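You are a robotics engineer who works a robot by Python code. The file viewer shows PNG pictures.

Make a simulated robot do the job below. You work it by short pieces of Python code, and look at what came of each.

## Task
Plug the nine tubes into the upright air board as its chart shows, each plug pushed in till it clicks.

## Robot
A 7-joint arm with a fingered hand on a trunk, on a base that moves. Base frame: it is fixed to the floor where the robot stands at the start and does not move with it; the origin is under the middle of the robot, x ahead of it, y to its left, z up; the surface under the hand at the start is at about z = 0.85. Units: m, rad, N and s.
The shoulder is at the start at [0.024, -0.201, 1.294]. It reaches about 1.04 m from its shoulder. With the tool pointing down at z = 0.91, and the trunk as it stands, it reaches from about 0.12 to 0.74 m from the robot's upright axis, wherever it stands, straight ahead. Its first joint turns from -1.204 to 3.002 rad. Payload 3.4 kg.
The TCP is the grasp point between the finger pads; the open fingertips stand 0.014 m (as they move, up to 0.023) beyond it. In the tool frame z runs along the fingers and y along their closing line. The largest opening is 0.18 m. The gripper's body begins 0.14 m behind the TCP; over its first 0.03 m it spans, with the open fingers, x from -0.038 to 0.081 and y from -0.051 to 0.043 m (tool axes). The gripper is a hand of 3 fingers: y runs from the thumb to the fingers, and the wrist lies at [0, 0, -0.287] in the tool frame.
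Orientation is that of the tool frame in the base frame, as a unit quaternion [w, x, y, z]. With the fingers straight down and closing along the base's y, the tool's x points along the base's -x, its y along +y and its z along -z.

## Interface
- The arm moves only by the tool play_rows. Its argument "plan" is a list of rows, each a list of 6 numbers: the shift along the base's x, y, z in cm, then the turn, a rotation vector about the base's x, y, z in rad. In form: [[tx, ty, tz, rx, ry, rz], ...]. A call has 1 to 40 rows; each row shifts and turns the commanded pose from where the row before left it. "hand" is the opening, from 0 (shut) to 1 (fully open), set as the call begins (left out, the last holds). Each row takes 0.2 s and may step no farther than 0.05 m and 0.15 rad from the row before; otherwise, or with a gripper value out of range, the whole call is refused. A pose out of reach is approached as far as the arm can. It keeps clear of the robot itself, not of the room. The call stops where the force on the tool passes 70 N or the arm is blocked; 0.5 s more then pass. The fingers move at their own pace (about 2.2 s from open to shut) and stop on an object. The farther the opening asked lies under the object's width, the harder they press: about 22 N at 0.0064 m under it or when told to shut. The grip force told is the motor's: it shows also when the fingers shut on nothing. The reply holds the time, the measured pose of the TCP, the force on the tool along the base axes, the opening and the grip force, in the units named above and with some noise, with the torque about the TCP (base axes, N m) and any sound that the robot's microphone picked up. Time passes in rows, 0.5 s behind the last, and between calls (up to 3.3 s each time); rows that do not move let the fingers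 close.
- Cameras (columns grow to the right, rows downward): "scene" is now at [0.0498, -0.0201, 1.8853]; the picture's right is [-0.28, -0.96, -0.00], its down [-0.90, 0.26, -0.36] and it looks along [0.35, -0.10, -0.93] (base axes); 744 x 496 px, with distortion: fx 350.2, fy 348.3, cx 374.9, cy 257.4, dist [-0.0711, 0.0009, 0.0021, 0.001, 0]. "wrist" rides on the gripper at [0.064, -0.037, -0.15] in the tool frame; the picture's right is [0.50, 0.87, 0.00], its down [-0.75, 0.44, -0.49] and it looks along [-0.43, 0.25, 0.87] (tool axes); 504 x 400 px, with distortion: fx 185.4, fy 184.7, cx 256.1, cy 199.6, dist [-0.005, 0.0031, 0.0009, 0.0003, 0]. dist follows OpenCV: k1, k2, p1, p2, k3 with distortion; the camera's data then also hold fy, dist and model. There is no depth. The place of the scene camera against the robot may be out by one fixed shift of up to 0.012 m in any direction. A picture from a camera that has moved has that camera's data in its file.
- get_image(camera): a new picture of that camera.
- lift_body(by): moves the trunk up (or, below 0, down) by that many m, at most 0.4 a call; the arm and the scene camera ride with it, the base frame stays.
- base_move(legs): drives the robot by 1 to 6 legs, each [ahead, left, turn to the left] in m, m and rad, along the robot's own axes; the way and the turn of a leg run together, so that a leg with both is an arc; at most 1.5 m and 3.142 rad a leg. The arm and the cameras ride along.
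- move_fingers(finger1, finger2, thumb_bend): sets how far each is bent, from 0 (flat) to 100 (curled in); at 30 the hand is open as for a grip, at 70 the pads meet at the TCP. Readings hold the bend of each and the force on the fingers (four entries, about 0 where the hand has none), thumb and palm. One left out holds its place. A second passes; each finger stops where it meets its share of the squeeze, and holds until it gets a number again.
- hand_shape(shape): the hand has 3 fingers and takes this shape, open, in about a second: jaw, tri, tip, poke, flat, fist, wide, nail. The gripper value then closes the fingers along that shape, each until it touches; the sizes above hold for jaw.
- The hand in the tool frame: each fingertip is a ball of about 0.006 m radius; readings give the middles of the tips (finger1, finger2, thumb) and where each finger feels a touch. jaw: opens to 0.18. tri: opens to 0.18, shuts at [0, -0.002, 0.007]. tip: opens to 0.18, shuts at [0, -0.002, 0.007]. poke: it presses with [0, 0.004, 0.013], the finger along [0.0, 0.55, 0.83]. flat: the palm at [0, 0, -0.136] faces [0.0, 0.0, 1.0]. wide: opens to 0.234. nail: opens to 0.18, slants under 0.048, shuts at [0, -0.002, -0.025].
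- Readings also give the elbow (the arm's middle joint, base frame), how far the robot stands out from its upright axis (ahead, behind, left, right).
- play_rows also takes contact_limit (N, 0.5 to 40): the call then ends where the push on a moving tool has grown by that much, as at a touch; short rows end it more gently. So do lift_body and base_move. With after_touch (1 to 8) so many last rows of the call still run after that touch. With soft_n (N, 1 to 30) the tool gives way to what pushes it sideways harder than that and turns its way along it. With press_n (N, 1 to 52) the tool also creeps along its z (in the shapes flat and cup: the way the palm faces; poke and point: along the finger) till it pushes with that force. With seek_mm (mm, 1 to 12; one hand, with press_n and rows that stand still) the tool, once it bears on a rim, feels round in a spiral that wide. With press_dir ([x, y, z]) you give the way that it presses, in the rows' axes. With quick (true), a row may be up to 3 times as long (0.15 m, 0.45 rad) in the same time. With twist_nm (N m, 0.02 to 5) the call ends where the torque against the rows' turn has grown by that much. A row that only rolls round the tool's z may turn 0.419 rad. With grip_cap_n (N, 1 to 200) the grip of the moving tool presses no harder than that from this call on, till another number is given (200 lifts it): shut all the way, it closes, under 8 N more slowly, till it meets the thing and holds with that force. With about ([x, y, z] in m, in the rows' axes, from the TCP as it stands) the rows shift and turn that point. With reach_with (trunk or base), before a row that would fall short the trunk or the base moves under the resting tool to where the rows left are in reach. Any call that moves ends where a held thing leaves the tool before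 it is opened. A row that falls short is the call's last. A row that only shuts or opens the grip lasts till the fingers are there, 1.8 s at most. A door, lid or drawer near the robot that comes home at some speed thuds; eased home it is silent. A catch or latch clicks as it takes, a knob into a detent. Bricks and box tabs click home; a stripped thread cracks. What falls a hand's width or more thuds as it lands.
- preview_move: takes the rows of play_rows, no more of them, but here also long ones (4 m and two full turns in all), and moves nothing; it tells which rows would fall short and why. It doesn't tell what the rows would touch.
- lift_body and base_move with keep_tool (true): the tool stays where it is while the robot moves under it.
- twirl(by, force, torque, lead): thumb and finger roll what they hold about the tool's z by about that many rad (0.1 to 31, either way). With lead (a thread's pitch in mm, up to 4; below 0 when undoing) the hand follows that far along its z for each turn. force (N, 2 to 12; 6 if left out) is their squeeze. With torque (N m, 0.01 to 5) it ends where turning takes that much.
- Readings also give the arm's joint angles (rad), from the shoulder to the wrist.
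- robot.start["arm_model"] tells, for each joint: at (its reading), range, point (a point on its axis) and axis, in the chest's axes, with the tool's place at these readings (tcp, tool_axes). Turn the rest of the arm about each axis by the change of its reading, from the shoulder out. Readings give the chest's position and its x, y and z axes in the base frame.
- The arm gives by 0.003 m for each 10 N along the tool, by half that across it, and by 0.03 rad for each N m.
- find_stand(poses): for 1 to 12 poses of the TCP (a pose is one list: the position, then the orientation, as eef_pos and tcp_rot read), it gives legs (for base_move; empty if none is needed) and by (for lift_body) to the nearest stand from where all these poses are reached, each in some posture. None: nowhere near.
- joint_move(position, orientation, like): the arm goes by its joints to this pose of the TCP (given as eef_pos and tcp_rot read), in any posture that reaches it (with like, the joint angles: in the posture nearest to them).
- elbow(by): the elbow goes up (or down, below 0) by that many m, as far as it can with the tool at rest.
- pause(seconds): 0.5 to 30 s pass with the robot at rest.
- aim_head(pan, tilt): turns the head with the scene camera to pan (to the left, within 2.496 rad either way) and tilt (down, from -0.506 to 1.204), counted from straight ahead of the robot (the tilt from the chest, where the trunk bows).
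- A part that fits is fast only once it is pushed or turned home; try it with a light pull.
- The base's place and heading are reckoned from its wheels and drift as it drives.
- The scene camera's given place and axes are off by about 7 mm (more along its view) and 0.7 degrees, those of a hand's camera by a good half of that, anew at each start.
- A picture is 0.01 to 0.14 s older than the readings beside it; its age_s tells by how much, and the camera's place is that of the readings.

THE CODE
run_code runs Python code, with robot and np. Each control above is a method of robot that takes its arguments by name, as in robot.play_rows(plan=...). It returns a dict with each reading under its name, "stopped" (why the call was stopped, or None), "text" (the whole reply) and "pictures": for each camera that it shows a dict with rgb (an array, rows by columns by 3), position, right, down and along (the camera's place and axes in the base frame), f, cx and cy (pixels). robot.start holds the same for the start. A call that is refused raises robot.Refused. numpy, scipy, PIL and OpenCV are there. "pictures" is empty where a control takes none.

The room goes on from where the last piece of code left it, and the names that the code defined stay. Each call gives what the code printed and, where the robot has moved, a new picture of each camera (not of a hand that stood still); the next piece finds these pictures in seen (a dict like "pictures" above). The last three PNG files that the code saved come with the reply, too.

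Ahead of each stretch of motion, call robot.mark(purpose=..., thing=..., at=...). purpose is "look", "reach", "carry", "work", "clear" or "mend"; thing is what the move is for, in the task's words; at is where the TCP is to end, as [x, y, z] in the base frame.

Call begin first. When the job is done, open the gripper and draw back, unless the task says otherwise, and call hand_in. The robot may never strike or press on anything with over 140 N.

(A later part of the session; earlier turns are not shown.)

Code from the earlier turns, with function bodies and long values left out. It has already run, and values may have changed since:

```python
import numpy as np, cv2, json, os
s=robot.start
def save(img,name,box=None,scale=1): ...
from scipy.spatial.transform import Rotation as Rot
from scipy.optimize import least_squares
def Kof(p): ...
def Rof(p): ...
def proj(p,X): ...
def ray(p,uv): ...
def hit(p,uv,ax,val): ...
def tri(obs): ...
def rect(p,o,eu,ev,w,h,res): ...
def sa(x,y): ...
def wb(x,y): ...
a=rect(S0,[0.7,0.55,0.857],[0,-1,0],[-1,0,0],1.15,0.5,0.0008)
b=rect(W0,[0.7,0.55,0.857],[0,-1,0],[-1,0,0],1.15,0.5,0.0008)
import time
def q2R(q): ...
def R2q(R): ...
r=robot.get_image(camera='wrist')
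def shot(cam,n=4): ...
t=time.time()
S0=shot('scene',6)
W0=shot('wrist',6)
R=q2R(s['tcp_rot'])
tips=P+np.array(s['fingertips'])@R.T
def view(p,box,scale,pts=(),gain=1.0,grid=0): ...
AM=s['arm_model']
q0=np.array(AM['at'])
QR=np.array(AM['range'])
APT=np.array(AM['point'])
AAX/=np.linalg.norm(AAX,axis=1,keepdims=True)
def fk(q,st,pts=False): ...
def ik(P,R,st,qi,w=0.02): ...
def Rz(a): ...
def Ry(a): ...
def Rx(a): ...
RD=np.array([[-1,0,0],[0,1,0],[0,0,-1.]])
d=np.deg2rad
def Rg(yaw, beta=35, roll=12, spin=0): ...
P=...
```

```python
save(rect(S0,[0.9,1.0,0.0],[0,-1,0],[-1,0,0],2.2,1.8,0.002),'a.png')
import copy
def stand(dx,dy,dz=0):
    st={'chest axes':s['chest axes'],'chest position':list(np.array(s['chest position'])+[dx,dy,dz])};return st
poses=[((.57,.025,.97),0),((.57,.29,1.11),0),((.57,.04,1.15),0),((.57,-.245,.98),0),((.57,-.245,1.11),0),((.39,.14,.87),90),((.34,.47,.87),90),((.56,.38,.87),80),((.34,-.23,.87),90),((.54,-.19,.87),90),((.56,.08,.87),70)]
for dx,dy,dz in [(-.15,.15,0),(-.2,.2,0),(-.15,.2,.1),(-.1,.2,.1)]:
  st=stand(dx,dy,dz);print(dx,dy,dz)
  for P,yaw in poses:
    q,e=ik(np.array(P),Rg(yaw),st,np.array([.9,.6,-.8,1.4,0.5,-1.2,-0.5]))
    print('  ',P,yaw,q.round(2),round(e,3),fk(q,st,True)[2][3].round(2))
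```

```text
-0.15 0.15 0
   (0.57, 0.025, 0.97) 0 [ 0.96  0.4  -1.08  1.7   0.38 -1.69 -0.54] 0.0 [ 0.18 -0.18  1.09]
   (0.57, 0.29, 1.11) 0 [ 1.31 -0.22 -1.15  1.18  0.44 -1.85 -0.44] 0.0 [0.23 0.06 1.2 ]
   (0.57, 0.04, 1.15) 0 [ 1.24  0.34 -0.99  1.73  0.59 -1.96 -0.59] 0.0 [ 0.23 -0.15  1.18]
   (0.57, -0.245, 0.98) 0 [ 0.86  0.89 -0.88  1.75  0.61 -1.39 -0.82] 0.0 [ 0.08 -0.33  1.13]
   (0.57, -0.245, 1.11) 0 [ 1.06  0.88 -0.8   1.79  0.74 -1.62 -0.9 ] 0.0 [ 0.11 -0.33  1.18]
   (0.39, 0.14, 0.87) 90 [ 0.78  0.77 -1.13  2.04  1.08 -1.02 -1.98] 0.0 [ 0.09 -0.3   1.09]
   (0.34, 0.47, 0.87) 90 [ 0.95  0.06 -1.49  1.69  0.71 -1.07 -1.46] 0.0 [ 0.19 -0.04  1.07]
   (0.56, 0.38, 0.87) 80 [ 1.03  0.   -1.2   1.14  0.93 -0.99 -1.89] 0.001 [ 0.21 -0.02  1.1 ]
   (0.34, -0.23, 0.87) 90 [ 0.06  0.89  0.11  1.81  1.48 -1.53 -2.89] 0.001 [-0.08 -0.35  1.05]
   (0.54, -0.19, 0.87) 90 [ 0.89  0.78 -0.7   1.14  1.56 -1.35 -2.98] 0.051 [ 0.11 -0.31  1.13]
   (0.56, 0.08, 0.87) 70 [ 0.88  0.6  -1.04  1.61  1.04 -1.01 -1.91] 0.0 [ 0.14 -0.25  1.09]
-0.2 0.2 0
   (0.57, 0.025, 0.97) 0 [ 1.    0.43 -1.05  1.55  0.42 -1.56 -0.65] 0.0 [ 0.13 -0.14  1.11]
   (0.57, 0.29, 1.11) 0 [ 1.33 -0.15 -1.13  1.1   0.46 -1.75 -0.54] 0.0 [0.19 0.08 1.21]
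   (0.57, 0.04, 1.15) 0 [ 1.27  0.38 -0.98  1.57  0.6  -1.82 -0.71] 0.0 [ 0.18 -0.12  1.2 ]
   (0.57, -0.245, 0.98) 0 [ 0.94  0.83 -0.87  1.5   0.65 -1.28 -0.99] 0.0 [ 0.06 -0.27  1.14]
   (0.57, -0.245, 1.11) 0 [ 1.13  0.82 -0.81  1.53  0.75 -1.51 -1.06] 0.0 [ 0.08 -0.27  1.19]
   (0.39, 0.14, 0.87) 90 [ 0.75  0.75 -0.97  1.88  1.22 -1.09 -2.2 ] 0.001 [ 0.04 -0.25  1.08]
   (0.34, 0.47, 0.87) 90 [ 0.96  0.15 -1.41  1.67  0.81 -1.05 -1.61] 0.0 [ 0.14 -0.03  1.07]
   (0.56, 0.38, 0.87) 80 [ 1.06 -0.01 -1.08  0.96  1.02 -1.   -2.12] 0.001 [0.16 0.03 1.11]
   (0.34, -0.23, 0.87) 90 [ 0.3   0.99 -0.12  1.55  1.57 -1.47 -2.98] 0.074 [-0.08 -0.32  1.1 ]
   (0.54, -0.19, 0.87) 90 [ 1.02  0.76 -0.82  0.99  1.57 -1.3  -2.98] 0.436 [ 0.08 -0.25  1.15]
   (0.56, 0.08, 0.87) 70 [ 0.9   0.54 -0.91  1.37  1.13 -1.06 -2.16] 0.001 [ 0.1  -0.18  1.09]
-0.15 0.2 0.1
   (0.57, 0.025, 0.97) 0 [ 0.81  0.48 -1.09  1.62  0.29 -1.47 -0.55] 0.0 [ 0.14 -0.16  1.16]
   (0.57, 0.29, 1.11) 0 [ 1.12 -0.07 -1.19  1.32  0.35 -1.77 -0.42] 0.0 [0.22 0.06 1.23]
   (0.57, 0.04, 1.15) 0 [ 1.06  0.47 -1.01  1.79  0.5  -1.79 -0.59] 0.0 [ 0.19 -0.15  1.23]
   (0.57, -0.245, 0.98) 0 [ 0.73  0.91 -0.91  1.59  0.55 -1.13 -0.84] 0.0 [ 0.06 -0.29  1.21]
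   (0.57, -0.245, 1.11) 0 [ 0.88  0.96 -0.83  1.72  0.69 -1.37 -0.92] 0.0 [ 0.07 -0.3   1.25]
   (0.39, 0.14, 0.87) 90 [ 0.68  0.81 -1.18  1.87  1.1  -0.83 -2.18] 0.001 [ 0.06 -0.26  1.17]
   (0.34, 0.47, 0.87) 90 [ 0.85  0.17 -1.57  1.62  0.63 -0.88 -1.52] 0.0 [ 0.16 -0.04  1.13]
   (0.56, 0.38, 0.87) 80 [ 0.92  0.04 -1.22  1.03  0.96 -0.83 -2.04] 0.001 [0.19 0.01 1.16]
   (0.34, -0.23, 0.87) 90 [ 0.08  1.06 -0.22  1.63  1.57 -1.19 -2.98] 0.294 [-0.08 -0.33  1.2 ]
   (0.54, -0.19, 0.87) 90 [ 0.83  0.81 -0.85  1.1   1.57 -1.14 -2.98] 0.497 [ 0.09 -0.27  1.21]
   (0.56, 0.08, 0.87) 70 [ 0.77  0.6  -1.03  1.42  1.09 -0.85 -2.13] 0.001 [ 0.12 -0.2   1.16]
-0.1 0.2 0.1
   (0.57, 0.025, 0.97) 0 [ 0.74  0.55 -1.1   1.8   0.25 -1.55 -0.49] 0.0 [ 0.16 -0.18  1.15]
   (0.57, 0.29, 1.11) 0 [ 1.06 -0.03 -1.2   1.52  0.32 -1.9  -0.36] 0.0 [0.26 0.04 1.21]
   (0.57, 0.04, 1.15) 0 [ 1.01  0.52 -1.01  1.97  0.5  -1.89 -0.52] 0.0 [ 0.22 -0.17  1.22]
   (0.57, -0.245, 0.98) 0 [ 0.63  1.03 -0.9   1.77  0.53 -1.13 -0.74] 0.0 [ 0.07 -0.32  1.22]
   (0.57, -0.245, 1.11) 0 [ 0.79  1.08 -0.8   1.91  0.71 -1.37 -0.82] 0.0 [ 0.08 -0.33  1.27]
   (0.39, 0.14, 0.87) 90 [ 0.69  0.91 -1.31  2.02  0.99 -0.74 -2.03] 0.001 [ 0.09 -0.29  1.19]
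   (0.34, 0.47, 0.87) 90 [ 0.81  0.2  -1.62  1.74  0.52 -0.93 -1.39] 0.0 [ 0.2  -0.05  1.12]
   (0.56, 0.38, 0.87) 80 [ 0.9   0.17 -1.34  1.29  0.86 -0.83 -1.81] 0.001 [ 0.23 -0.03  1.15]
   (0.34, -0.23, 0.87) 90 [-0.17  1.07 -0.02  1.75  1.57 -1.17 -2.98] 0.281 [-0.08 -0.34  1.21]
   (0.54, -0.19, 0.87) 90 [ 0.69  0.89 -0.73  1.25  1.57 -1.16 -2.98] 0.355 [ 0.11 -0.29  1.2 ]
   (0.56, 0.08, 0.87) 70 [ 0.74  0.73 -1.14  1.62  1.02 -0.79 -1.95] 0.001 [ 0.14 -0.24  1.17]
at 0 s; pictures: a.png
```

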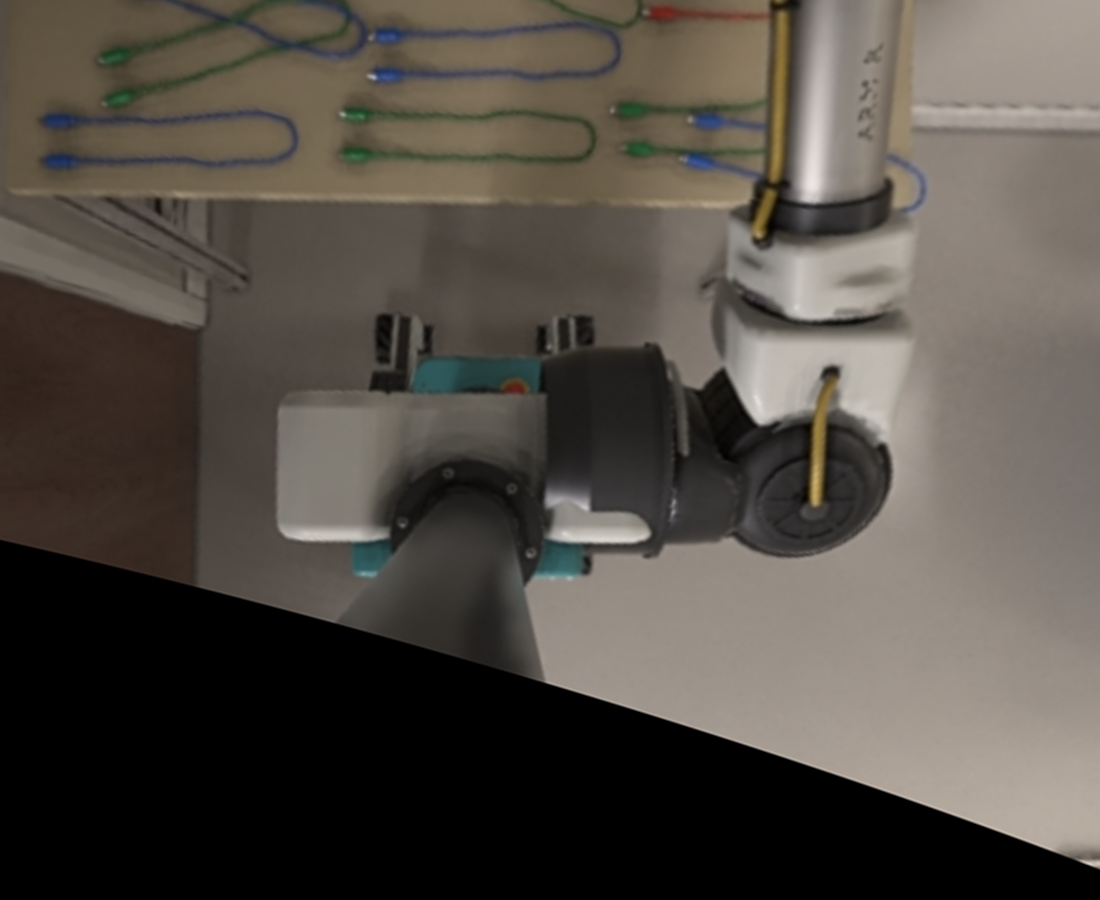

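```python
ST=s
def upd(r):
    global ST
    ST=r;return r
def brief(r):
    print({k:r.get(k) for k in ('t','stopped','eef_pos','ft_force','moment','finger_gap','grip_force','bend','finger forces','fingertips','joint angles')})
    for l in r['text'].split('\n'):
        k=l.split(':')[0]
        if k not in ('t','eef_pos','tcp_rot','ft_force','moment','finger_gap','grip_force','shape','bend','finger forces','fingertips','joint angles','elbow','trunk travel left (down, up)','robot x, y, heading','stands out','chest position','chest axes','head pan, tilt'): print('  >>',l)
robot.mark(purpose='reach',thing='stand in front of the air board',at=[0.36,0.243,1.364])
r=upd(robot.base_move(legs=[[-0.15,0.12,0]]));print(r['text'])
robot.mark(purpose='look',thing='air board and chart',at=r['eef_pos'])
r=upd(robot.aim_head(pan=-0.1,tilt=0.98));brief(r)
S1=shot('scene',3);W1=shot('wrist',3)
robot.mark(purpose='reach',thing='green tube',at=[0.40,0.15,1.17])
r=upd(robot.play_rows(plan=[[0.4,-0.93,-1.94,0,0,0]]*10,hand=0.08));brief(r)
S2=shot('scene',3);W2=shot('wrist',3)
def pose(r=None):
    r=r or ST
    return np.array(r['eef_pos']),q2R(r['tcp_rot'])
def tipsw(r=None):
    r=r or ST
    P,R=pose(r);return P+np.array(r['fingertips'])@R.T
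save(view(W2,(0,0,504,400),3,tipsw(),1.5),'a.png')
save(view(S2,(150,100,600,470),3,tipsw(),1.2),'b.png')
```

```text
t: 2.2
eef_pos: [0.3553, 0.2441, 1.3632]
tcp_rot: [-0.001, -0.001, 1.0, 0.001]
ft_force: [0.5, -1.1, -0.3]
moment: [0.0, -0.03, 0.0]
finger_gap: 0.1799
grip_force: 0.1
shape: jaw
bend: [30.0, 30.0, 30.0]
finger forces: [0.0, 0.1, 0.1, 0.1, 0.0, 0.0]
fingertips: [[0.0825, 0.0484, 0.0069], [-0.0829, 0.0487, 0.0071], [0.0001, -0.0961, 0.0078]]
joint angles: [2.093, -0.002, -1.25, 1.218, 1.979, -2.009, -0.175]
elbow: [0.2042, -0.0487, 1.4907]
trunk travel left (down, up): [-0.4, 0.142]
robot x, y, heading: [-0.1543, 0.1211, 0.002]
stands out: [0.602, 0.278, 0.264, 0.269]
chest position: [-0.1445, 0.1189, 1.2946]
chest axes: [[0.9998, 0.0015, -0.018], [-0.0014, 1.0, 0.0014], [0.018, -0.0013, 0.9998]]
head pan, tilt: [-0.279, 1.201]
{'t': 3.4, 'stopped': None, 'eef_pos': [0.3549, 0.2443, 1.3632], 'ft_force': [0.7, -0.2, -0.5], 'moment': [0.01, -0.01, -0.01], 'finger_gap': 0.1799, 'grip_force': 0.1, 'bend': [30.0, 30.0, 30.0], 'finger forces': [0.0, 0.1, 0.0, 0.2, 0.1, 0.0], 'fingertips': [[0.0825, 0.0484, 0.0069], [-0.0829, 0.0487, 0.0071], [0.0001, -0.0961, 0.0078]], 'joint angles': [2.093, -0.002, -1.25, 1.218, 1.979, -2.009, -0.175]}
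{'t': 6.7, 'stopped': None, 'eef_pos': [0.3951, 0.1546, 1.1699], 'ft_force': [-0.4, 0.2, 0.4], 'moment': [-0.01, 0.04, 0.02], 'finger_gap': 0.0149, 'grip_force': 0.1, 'bend': [67.0, 67.0, 67.0], 'finger forces': [0.0, 0.0, 0.0, 0.0, 0.0, 0.0], 'fingertips': [[0.0122, 0.0061, 0.0065], [-0.012, 0.007, 0.0068], [-0.0006, -0.0141, 0.0078]], 'joint angles': [1.963, 0.314, -1.604, 1.665, 1.934, -1.621, -0.216]}
  >> joints allow a turn about the tool's z of: [3.84, -2.793]
at 7 s; pictures: scene, wrist, a.png, b.png
```

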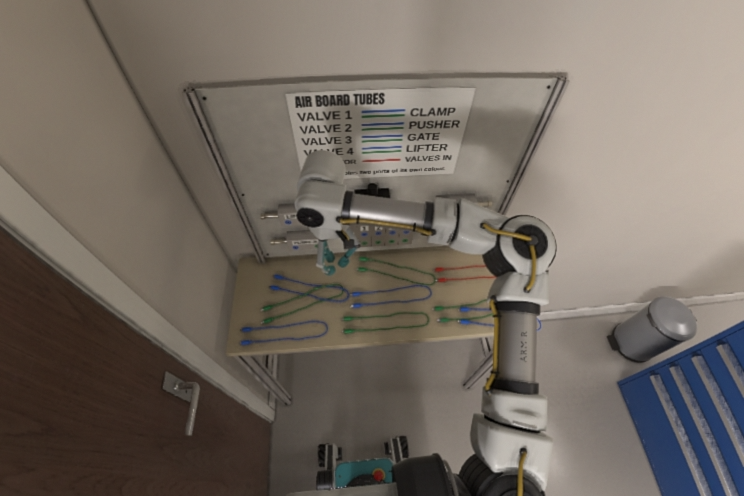

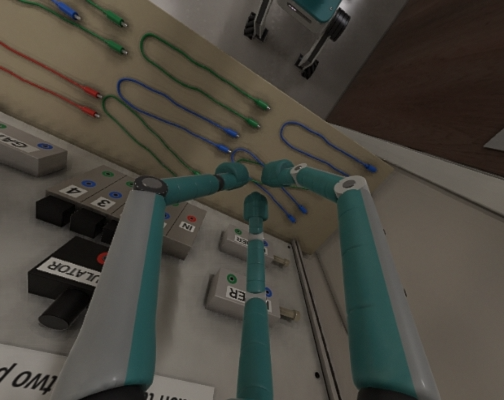

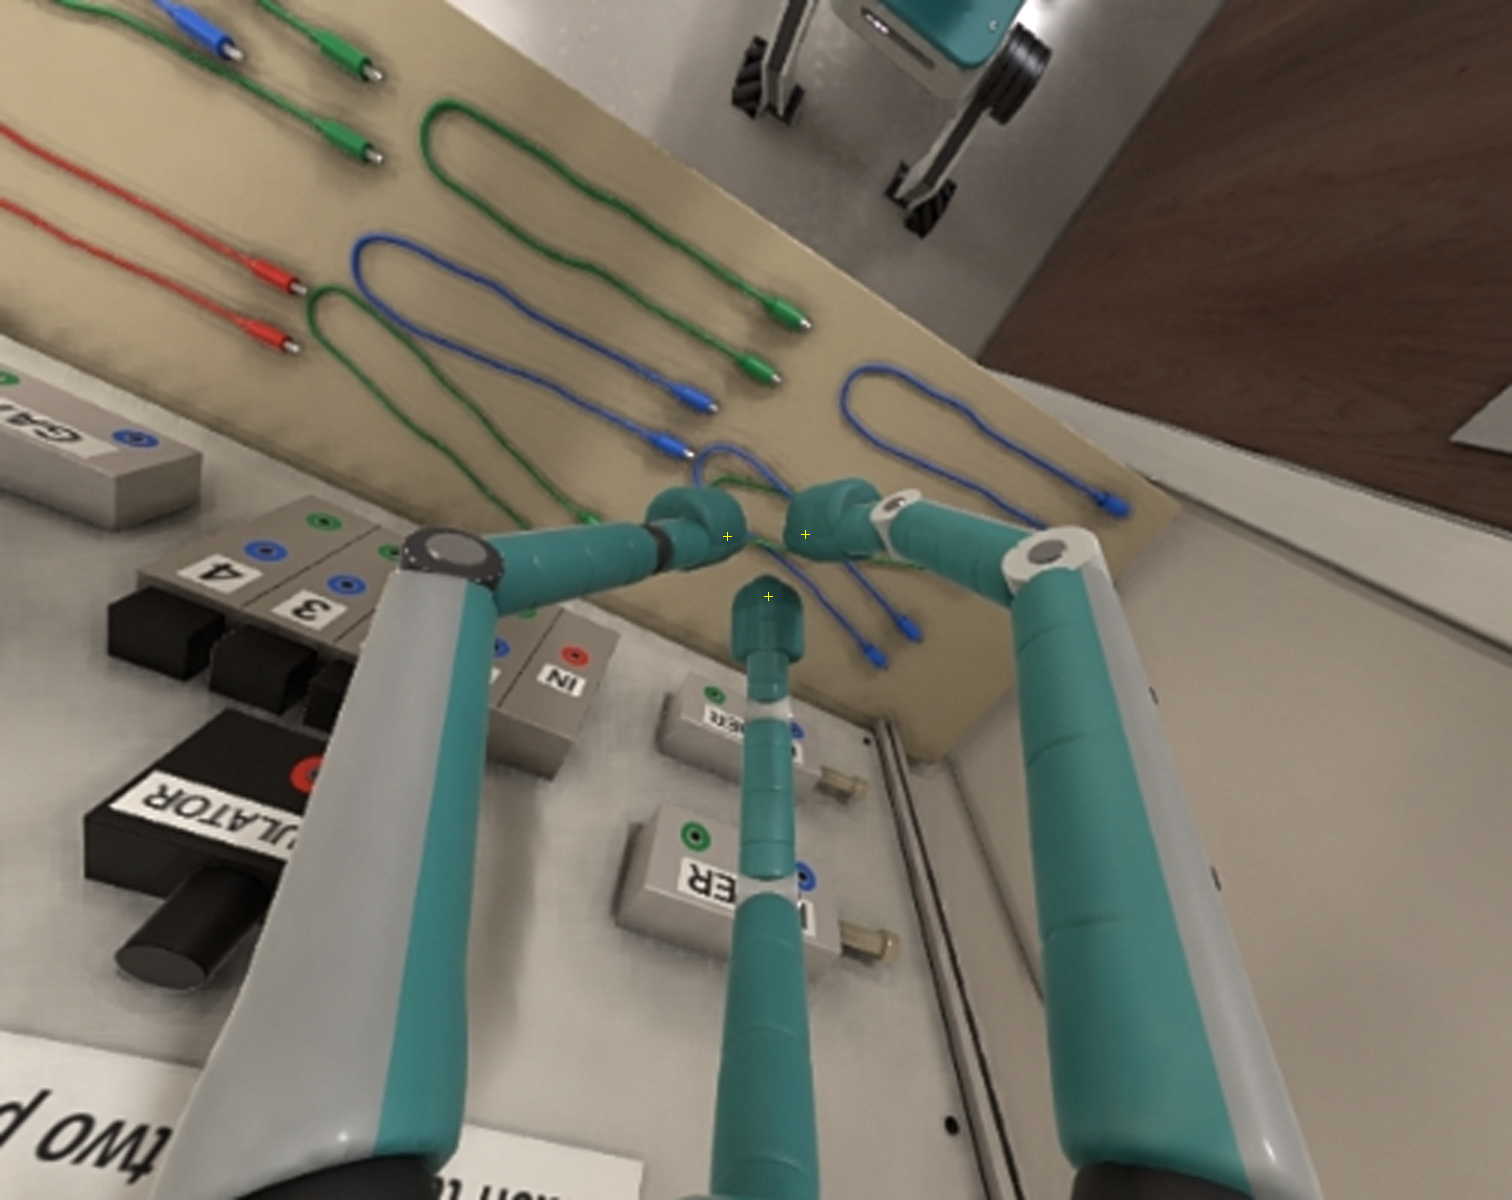

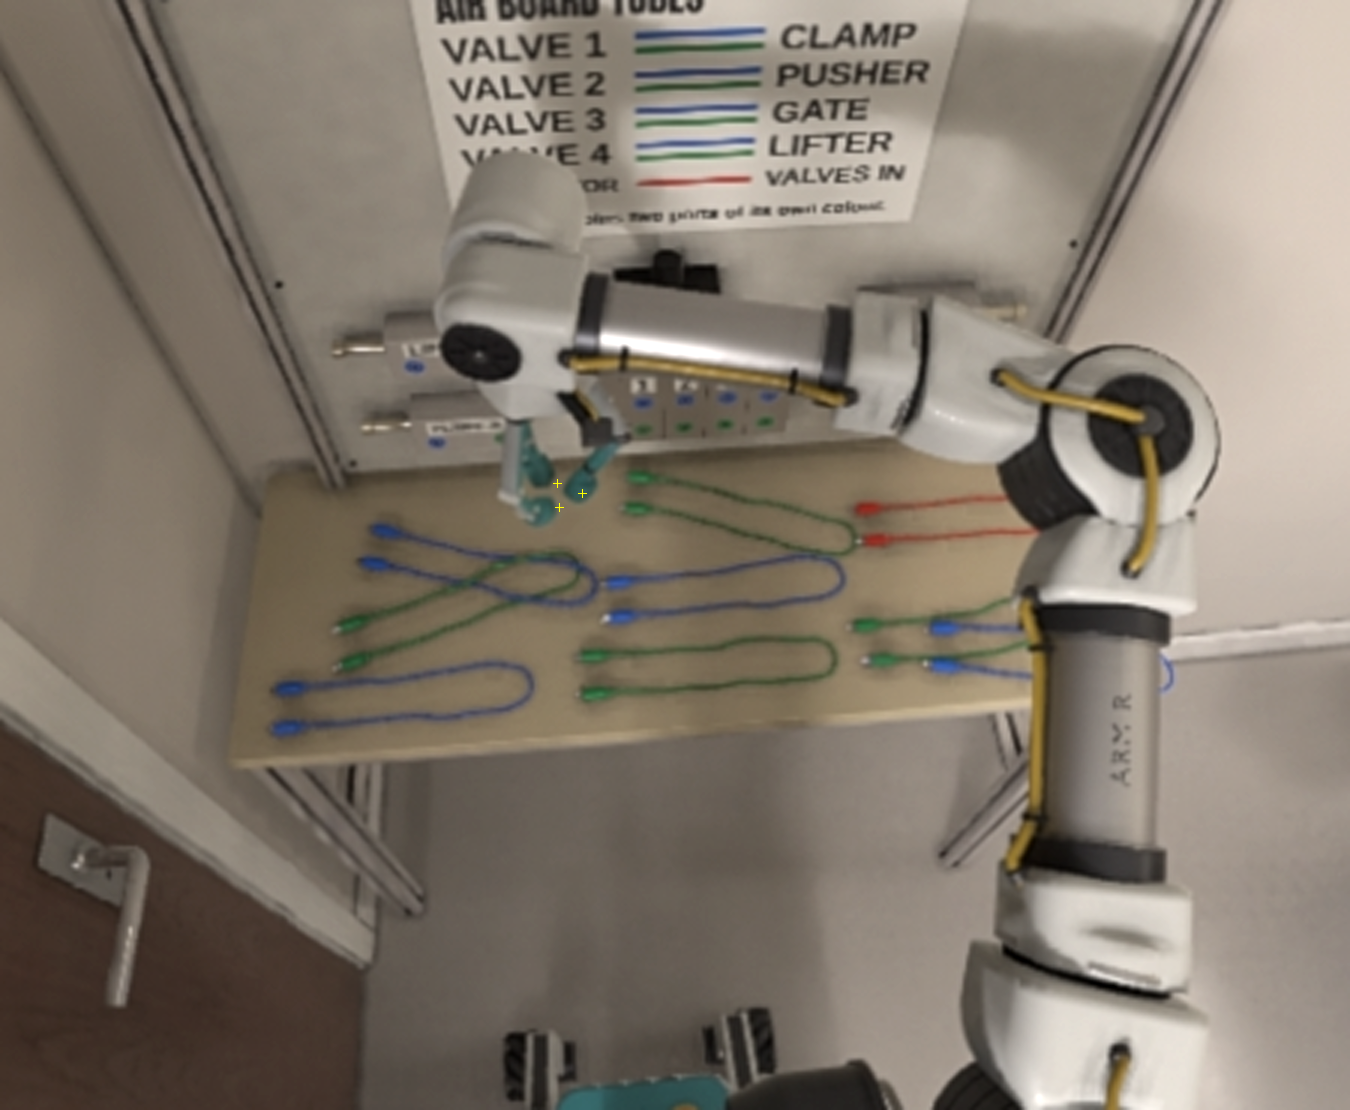

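```python
W2=shot('wrist',8)
save(view(W2,(190,140,330,260),10,tipsw(),1.6,10),'a.png')
save(view(W2,(30,0,170,130),10,[],1.6,10),'b.png')
save(view(S2,(290,220,380,290),12,tipsw(),1.3,10),'c.png')
print(ST['text'])
P,R=pose()
print((W2['position']-P)@R,Rof(W2)@R)
```

```text
t: 6.7
eef_pos: [0.3951, 0.1546, 1.1699]
tcp_rot: [-0.001, -0.001, 1.0, 0.001]
ft_force: [-0.4, 0.2, 0.4]
moment: [-0.01, 0.04, 0.02]
finger_gap: 0.0149
grip_force: 0.1
shape: jaw
bend: [67.0, 67.0, 67.0]
finger forces: [0.0, 0.0, 0.0, 0.0, 0.0, 0.0]
fingertips: [[0.0122, 0.0061, 0.0065], [-0.012, 0.007, 0.0068], [-0.0006, -0.0141, 0.0078]]
joint angles: [1.963, 0.314, -1.604, 1.665, 1.934, -1.621, -0.216]
elbow: [0.2233, -0.1675, 1.4275]
joints allow a turn about the tool's z of: [3.84, -2.793]
trunk travel left (down, up): [-0.4, 0.142]
robot x, y, heading: [-0.1543, 0.1208, 0.002]
stands out: [0.61, 0.277, 0.264, 0.355]
chest position: [-0.1462, 0.1183, 1.2943]
chest axes: [[0.9998, 0.0014, -0.0184], [-0.0014, 1.0, 0.0024], [0.0184, -0.0024, 0.9998]]
head pan, tilt: [-0.099, 0.979]
[ 0.0636 -0.036  -0.1497] [[ 0.4996  0.8662  0.0008]
 [-0.7539  0.4353 -0.4921]
 [-0.4266  0.2453  0.8705]]
at 7 s; pictures: a.png, b.png, c.png
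```

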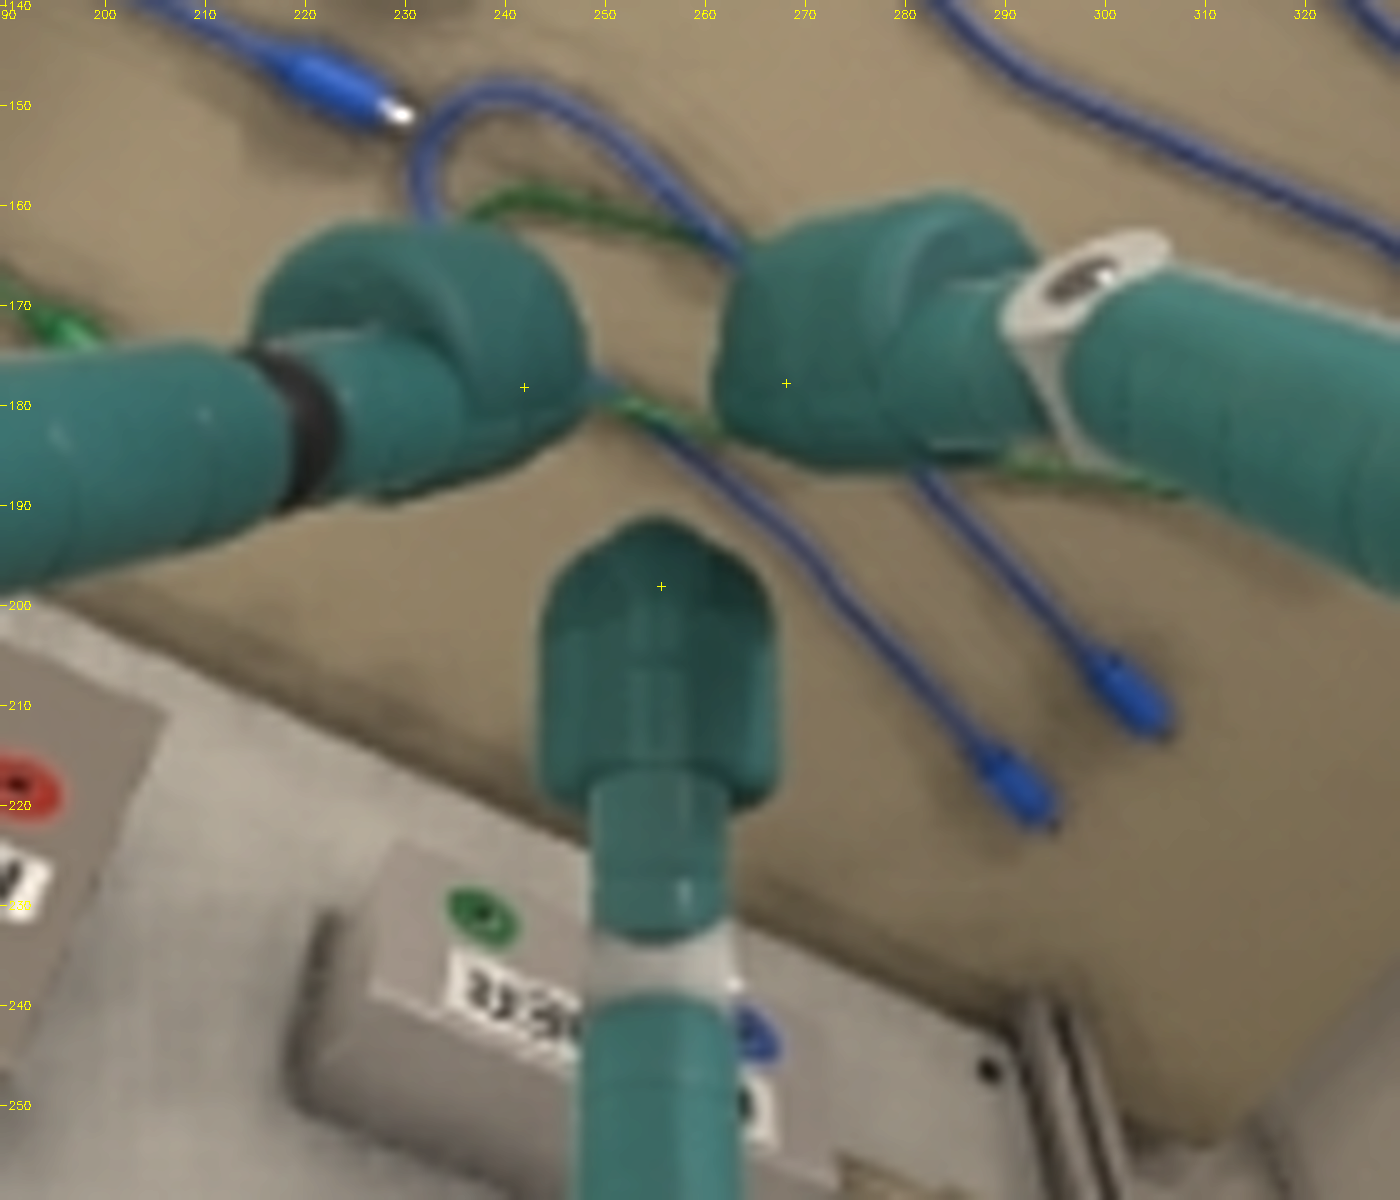

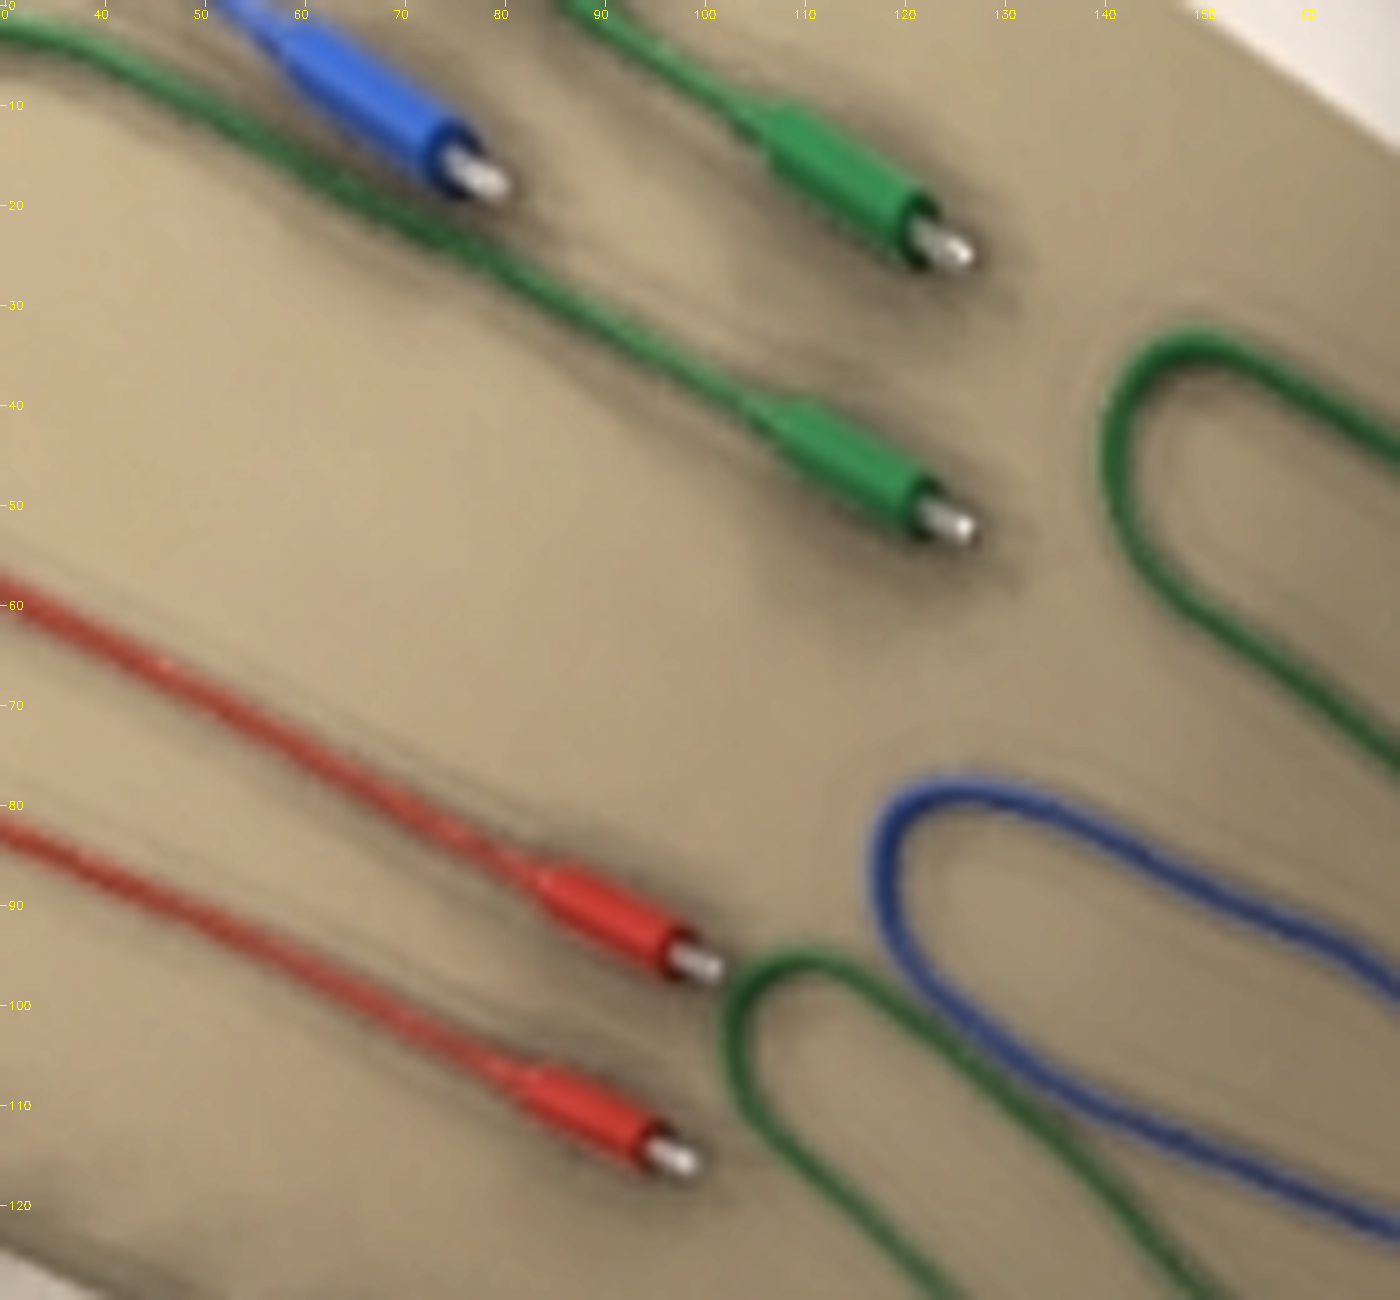

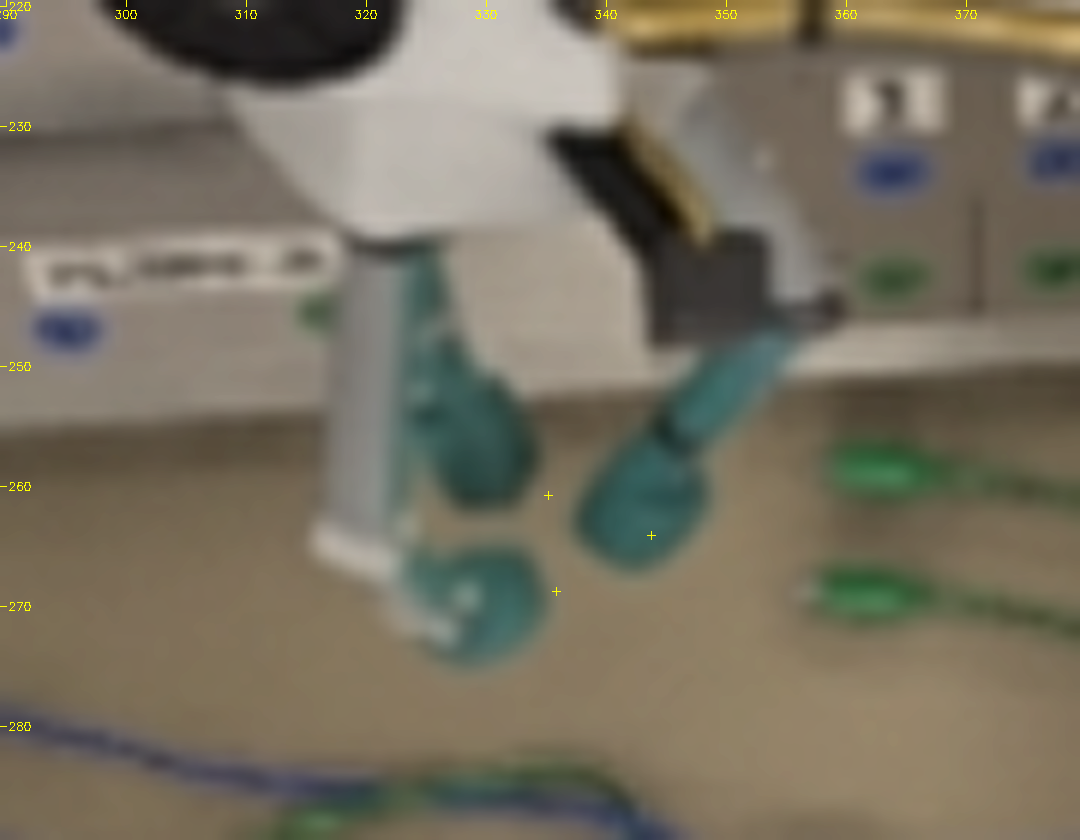

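```python
def toolcam(p,r=None):
    P,R=pose(r);q=dict(p);q['position']=(p['position']-P)@R
    M=Rof(p)@R;q['right'],q['down'],q['along']=M;return q
T2=toolcam(W2)
def onplane(c,uv,n,off):
    dd=ray(c,uv);o=c['position'];t=(off-n@o)/(n@dd);return o+t*dd
nT=np.array([1,0,0.]);nF=np.array([.5,-.866,0])
for n,uv,nn,off in [('th mid',(151,183),nT,.008),('th dist',(220,182),nT,0),('th cap rim outer',(215,170),nT,0),('th cap outer far',(226,162),nT,0),('th cap end',(248,176),nT,0),('th base',(85,392),nT,0),('f1 mid',(349,183),nF,.008),('f1 dist',(298,168),nF,.007),('f1 cap outer',(285,159),nF,0),('f1 end',(261,176),nF,0),('f1 inner',(272,186),nF,0)]:
    X=onplane(T2,uv,nn,off);print(n,X,'r',np.hypot(*(X-nn*off)[:2]).round(4))
# table rectified from W2
a=rect(W2,[0.68,0.52,0.858],[0,-1,0],[-1,0,0],0.9,0.4,0.0005)
save(np.clip(a*1.5,0,255).astype(np.uint8),'a.png')
save(view(W1,(0,0,504,400),3,[],1.5),'b.png')
```

```text
th mid [ 0.008  -0.0607 -0.0706] r 0.0607
th dist [ 0.     -0.031  -0.0207] r 0.031
th cap rim outer [ 0.     -0.0385 -0.0049] r 0.0385
th cap outer far [ 0.     -0.0331  0.0245] r 0.0331
th cap end [ 0.     -0.0086  0.0188] r 0.0086
th base [ 0.     -0.0398 -0.136 ] r 0.0398
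f1 mid [ 0.0538  0.0218 -0.0671] r 0.0575
f1 dist [ 0.0384  0.0141 -0.0194] r 0.0403
f1 cap outer [0.0295 0.017  0.0326] r 0.0341
f1 end [0.0053 0.0031 0.0217] r 0.0062
f1 inner [ 0.0136  0.0078 -0.0116] r 0.0157
at 7 s; pictures: a.png, b.png
```

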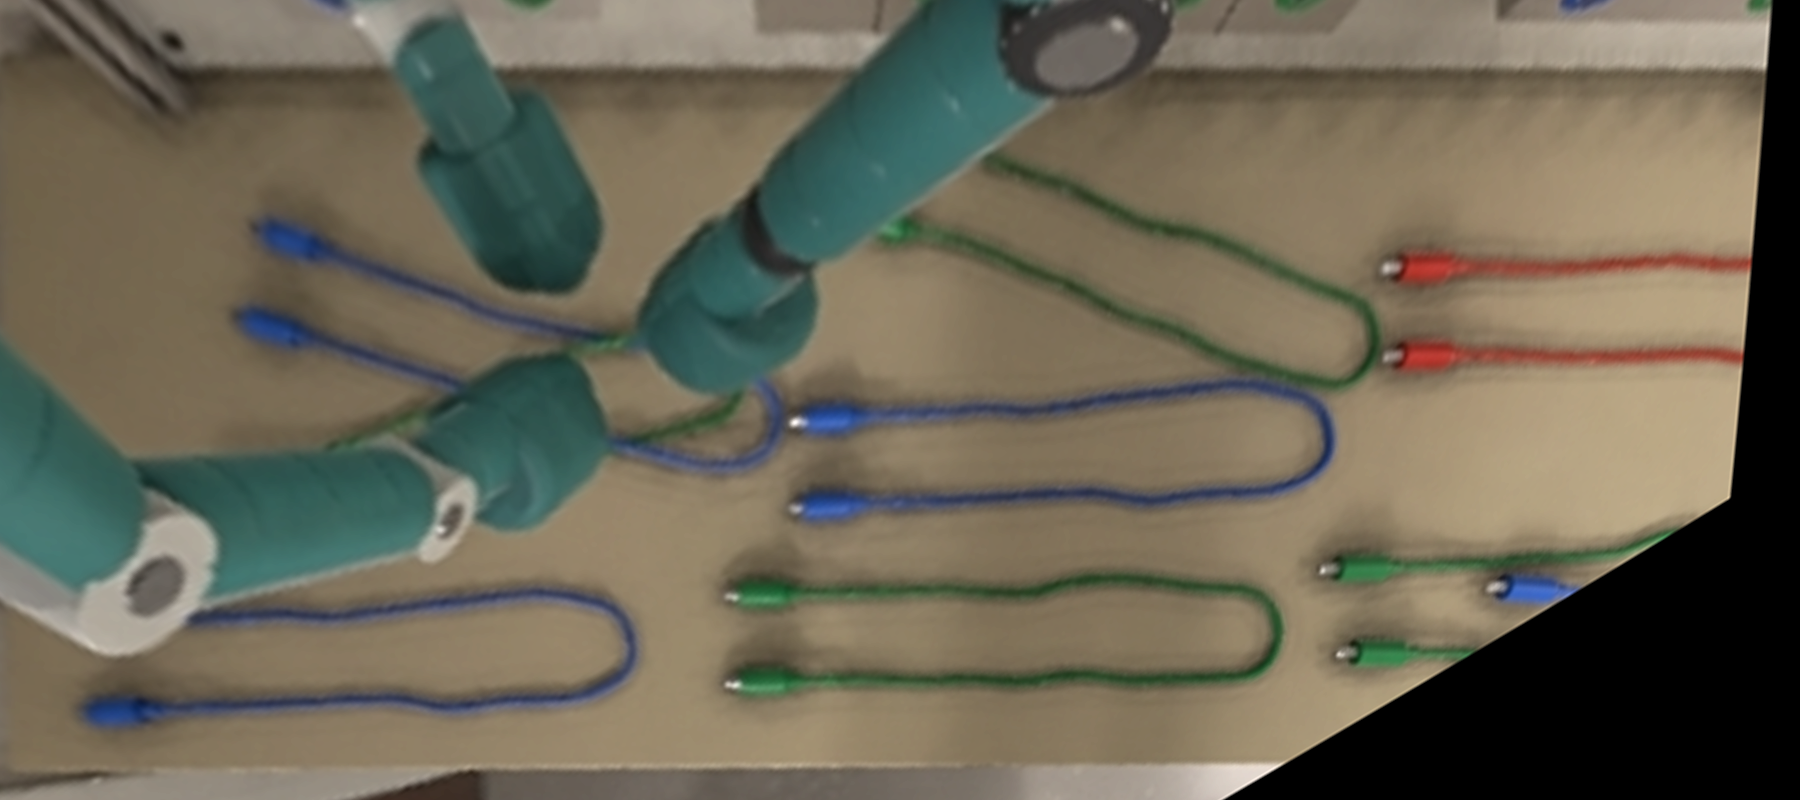

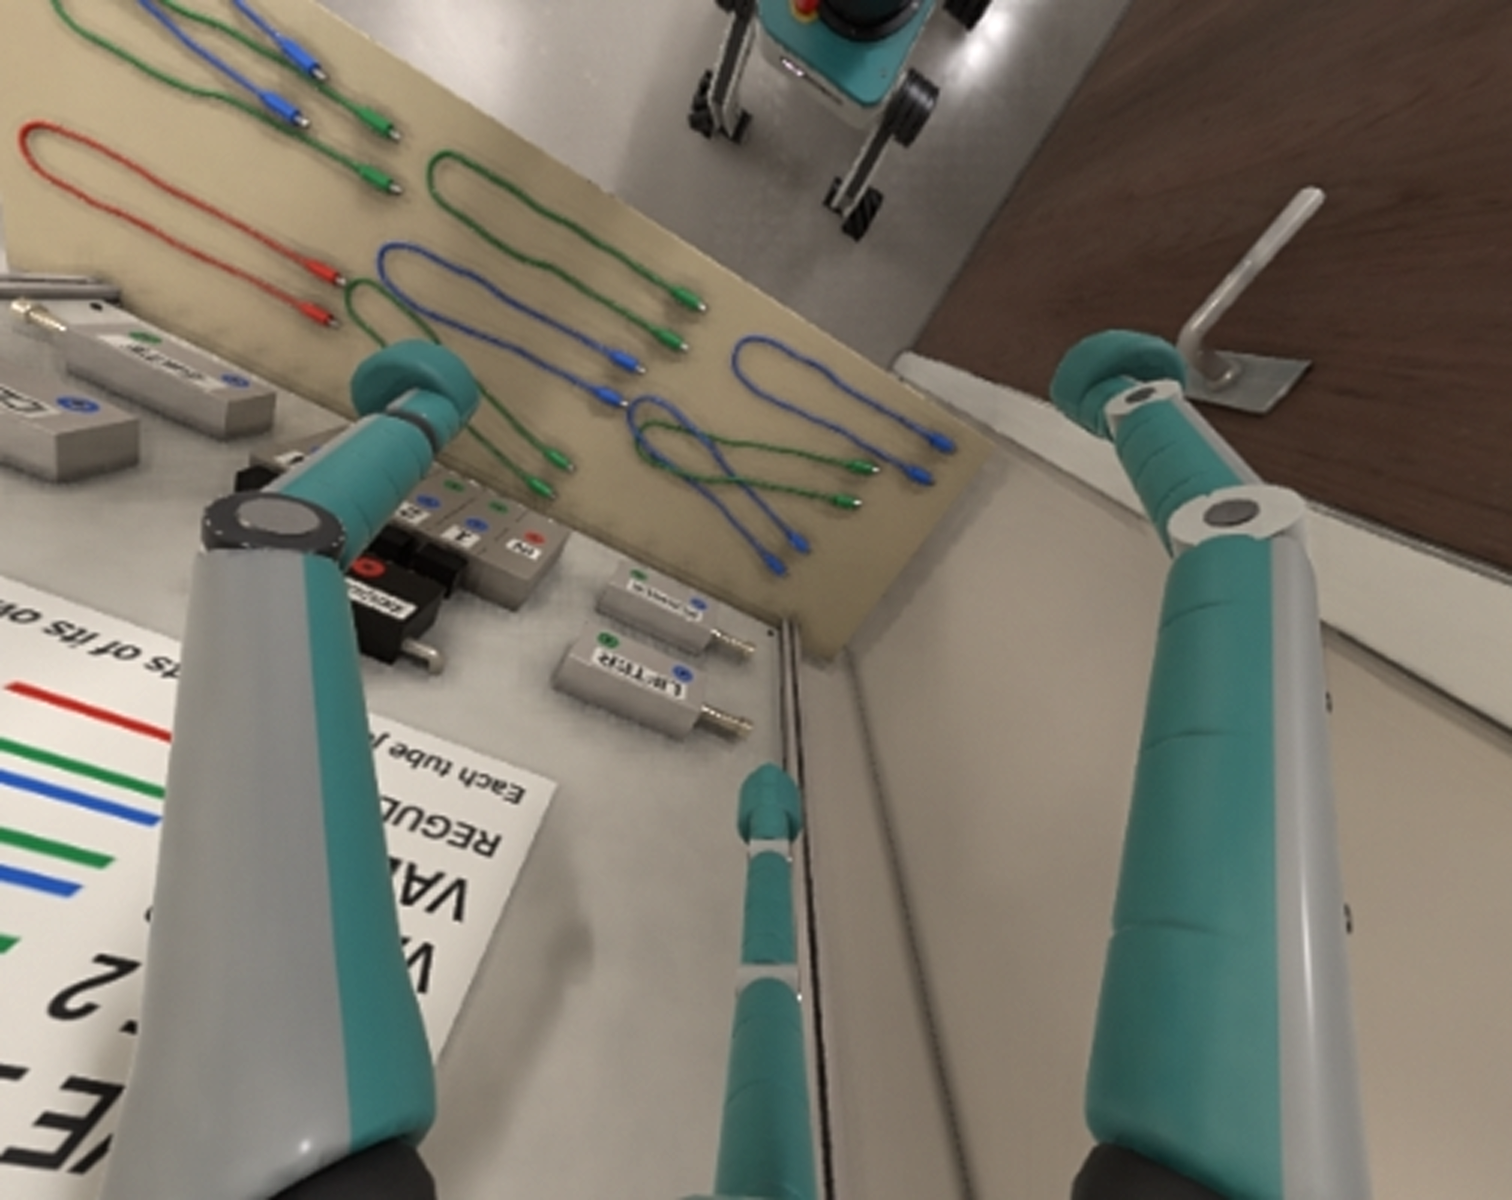

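```python
PORT={'Lb':[.594,.291,1.112],'Lg':[.594,.219,1.112],'Pb':[.594,.291,.982],'Pg':[.594,.219,.982],'Cb':[.594,-.174,1.112],'Cg':[.594,-.246,1.112],'Gb':[.594,-.174,.982],'Gg':[.594,-.246,.982],'Rr':[.594,.041,1.15],'Ir':[.594,.116,.997]}
for i in range(4):
    PORT[f'{i+1}b']=[.594,.07-.045*i,1.02];PORT[f'{i+1}g']=[.594,.07-.045*i,.972]
PORT={k:np.array(v) for k,v in PORT.items()}
def boardview(p,x=.594,res=.0005,gain=1.5,marks=True):
    a=rect(p,[x,.35,1.2],[0,-1,0],[0,0,-1],.66,.28,res)
    a=np.clip(a*gain,0,255).astype(np.uint8)
    if marks:
        for k,v in PORT.items(): cv2.drawMarker(a,(int(round((.35-v[1])/res)),int(round((1.2-v[2])/res))),(255,255,0),cv2.MARKER_CROSS,7,1)
    return a
save(np.vstack([boardview(W1),boardview(W2)]),'a.png')
save(np.vstack([boardview(S1),boardview(S2)]),'b.png')
```

```text
at 7 s; pictures: a.png, b.png
```

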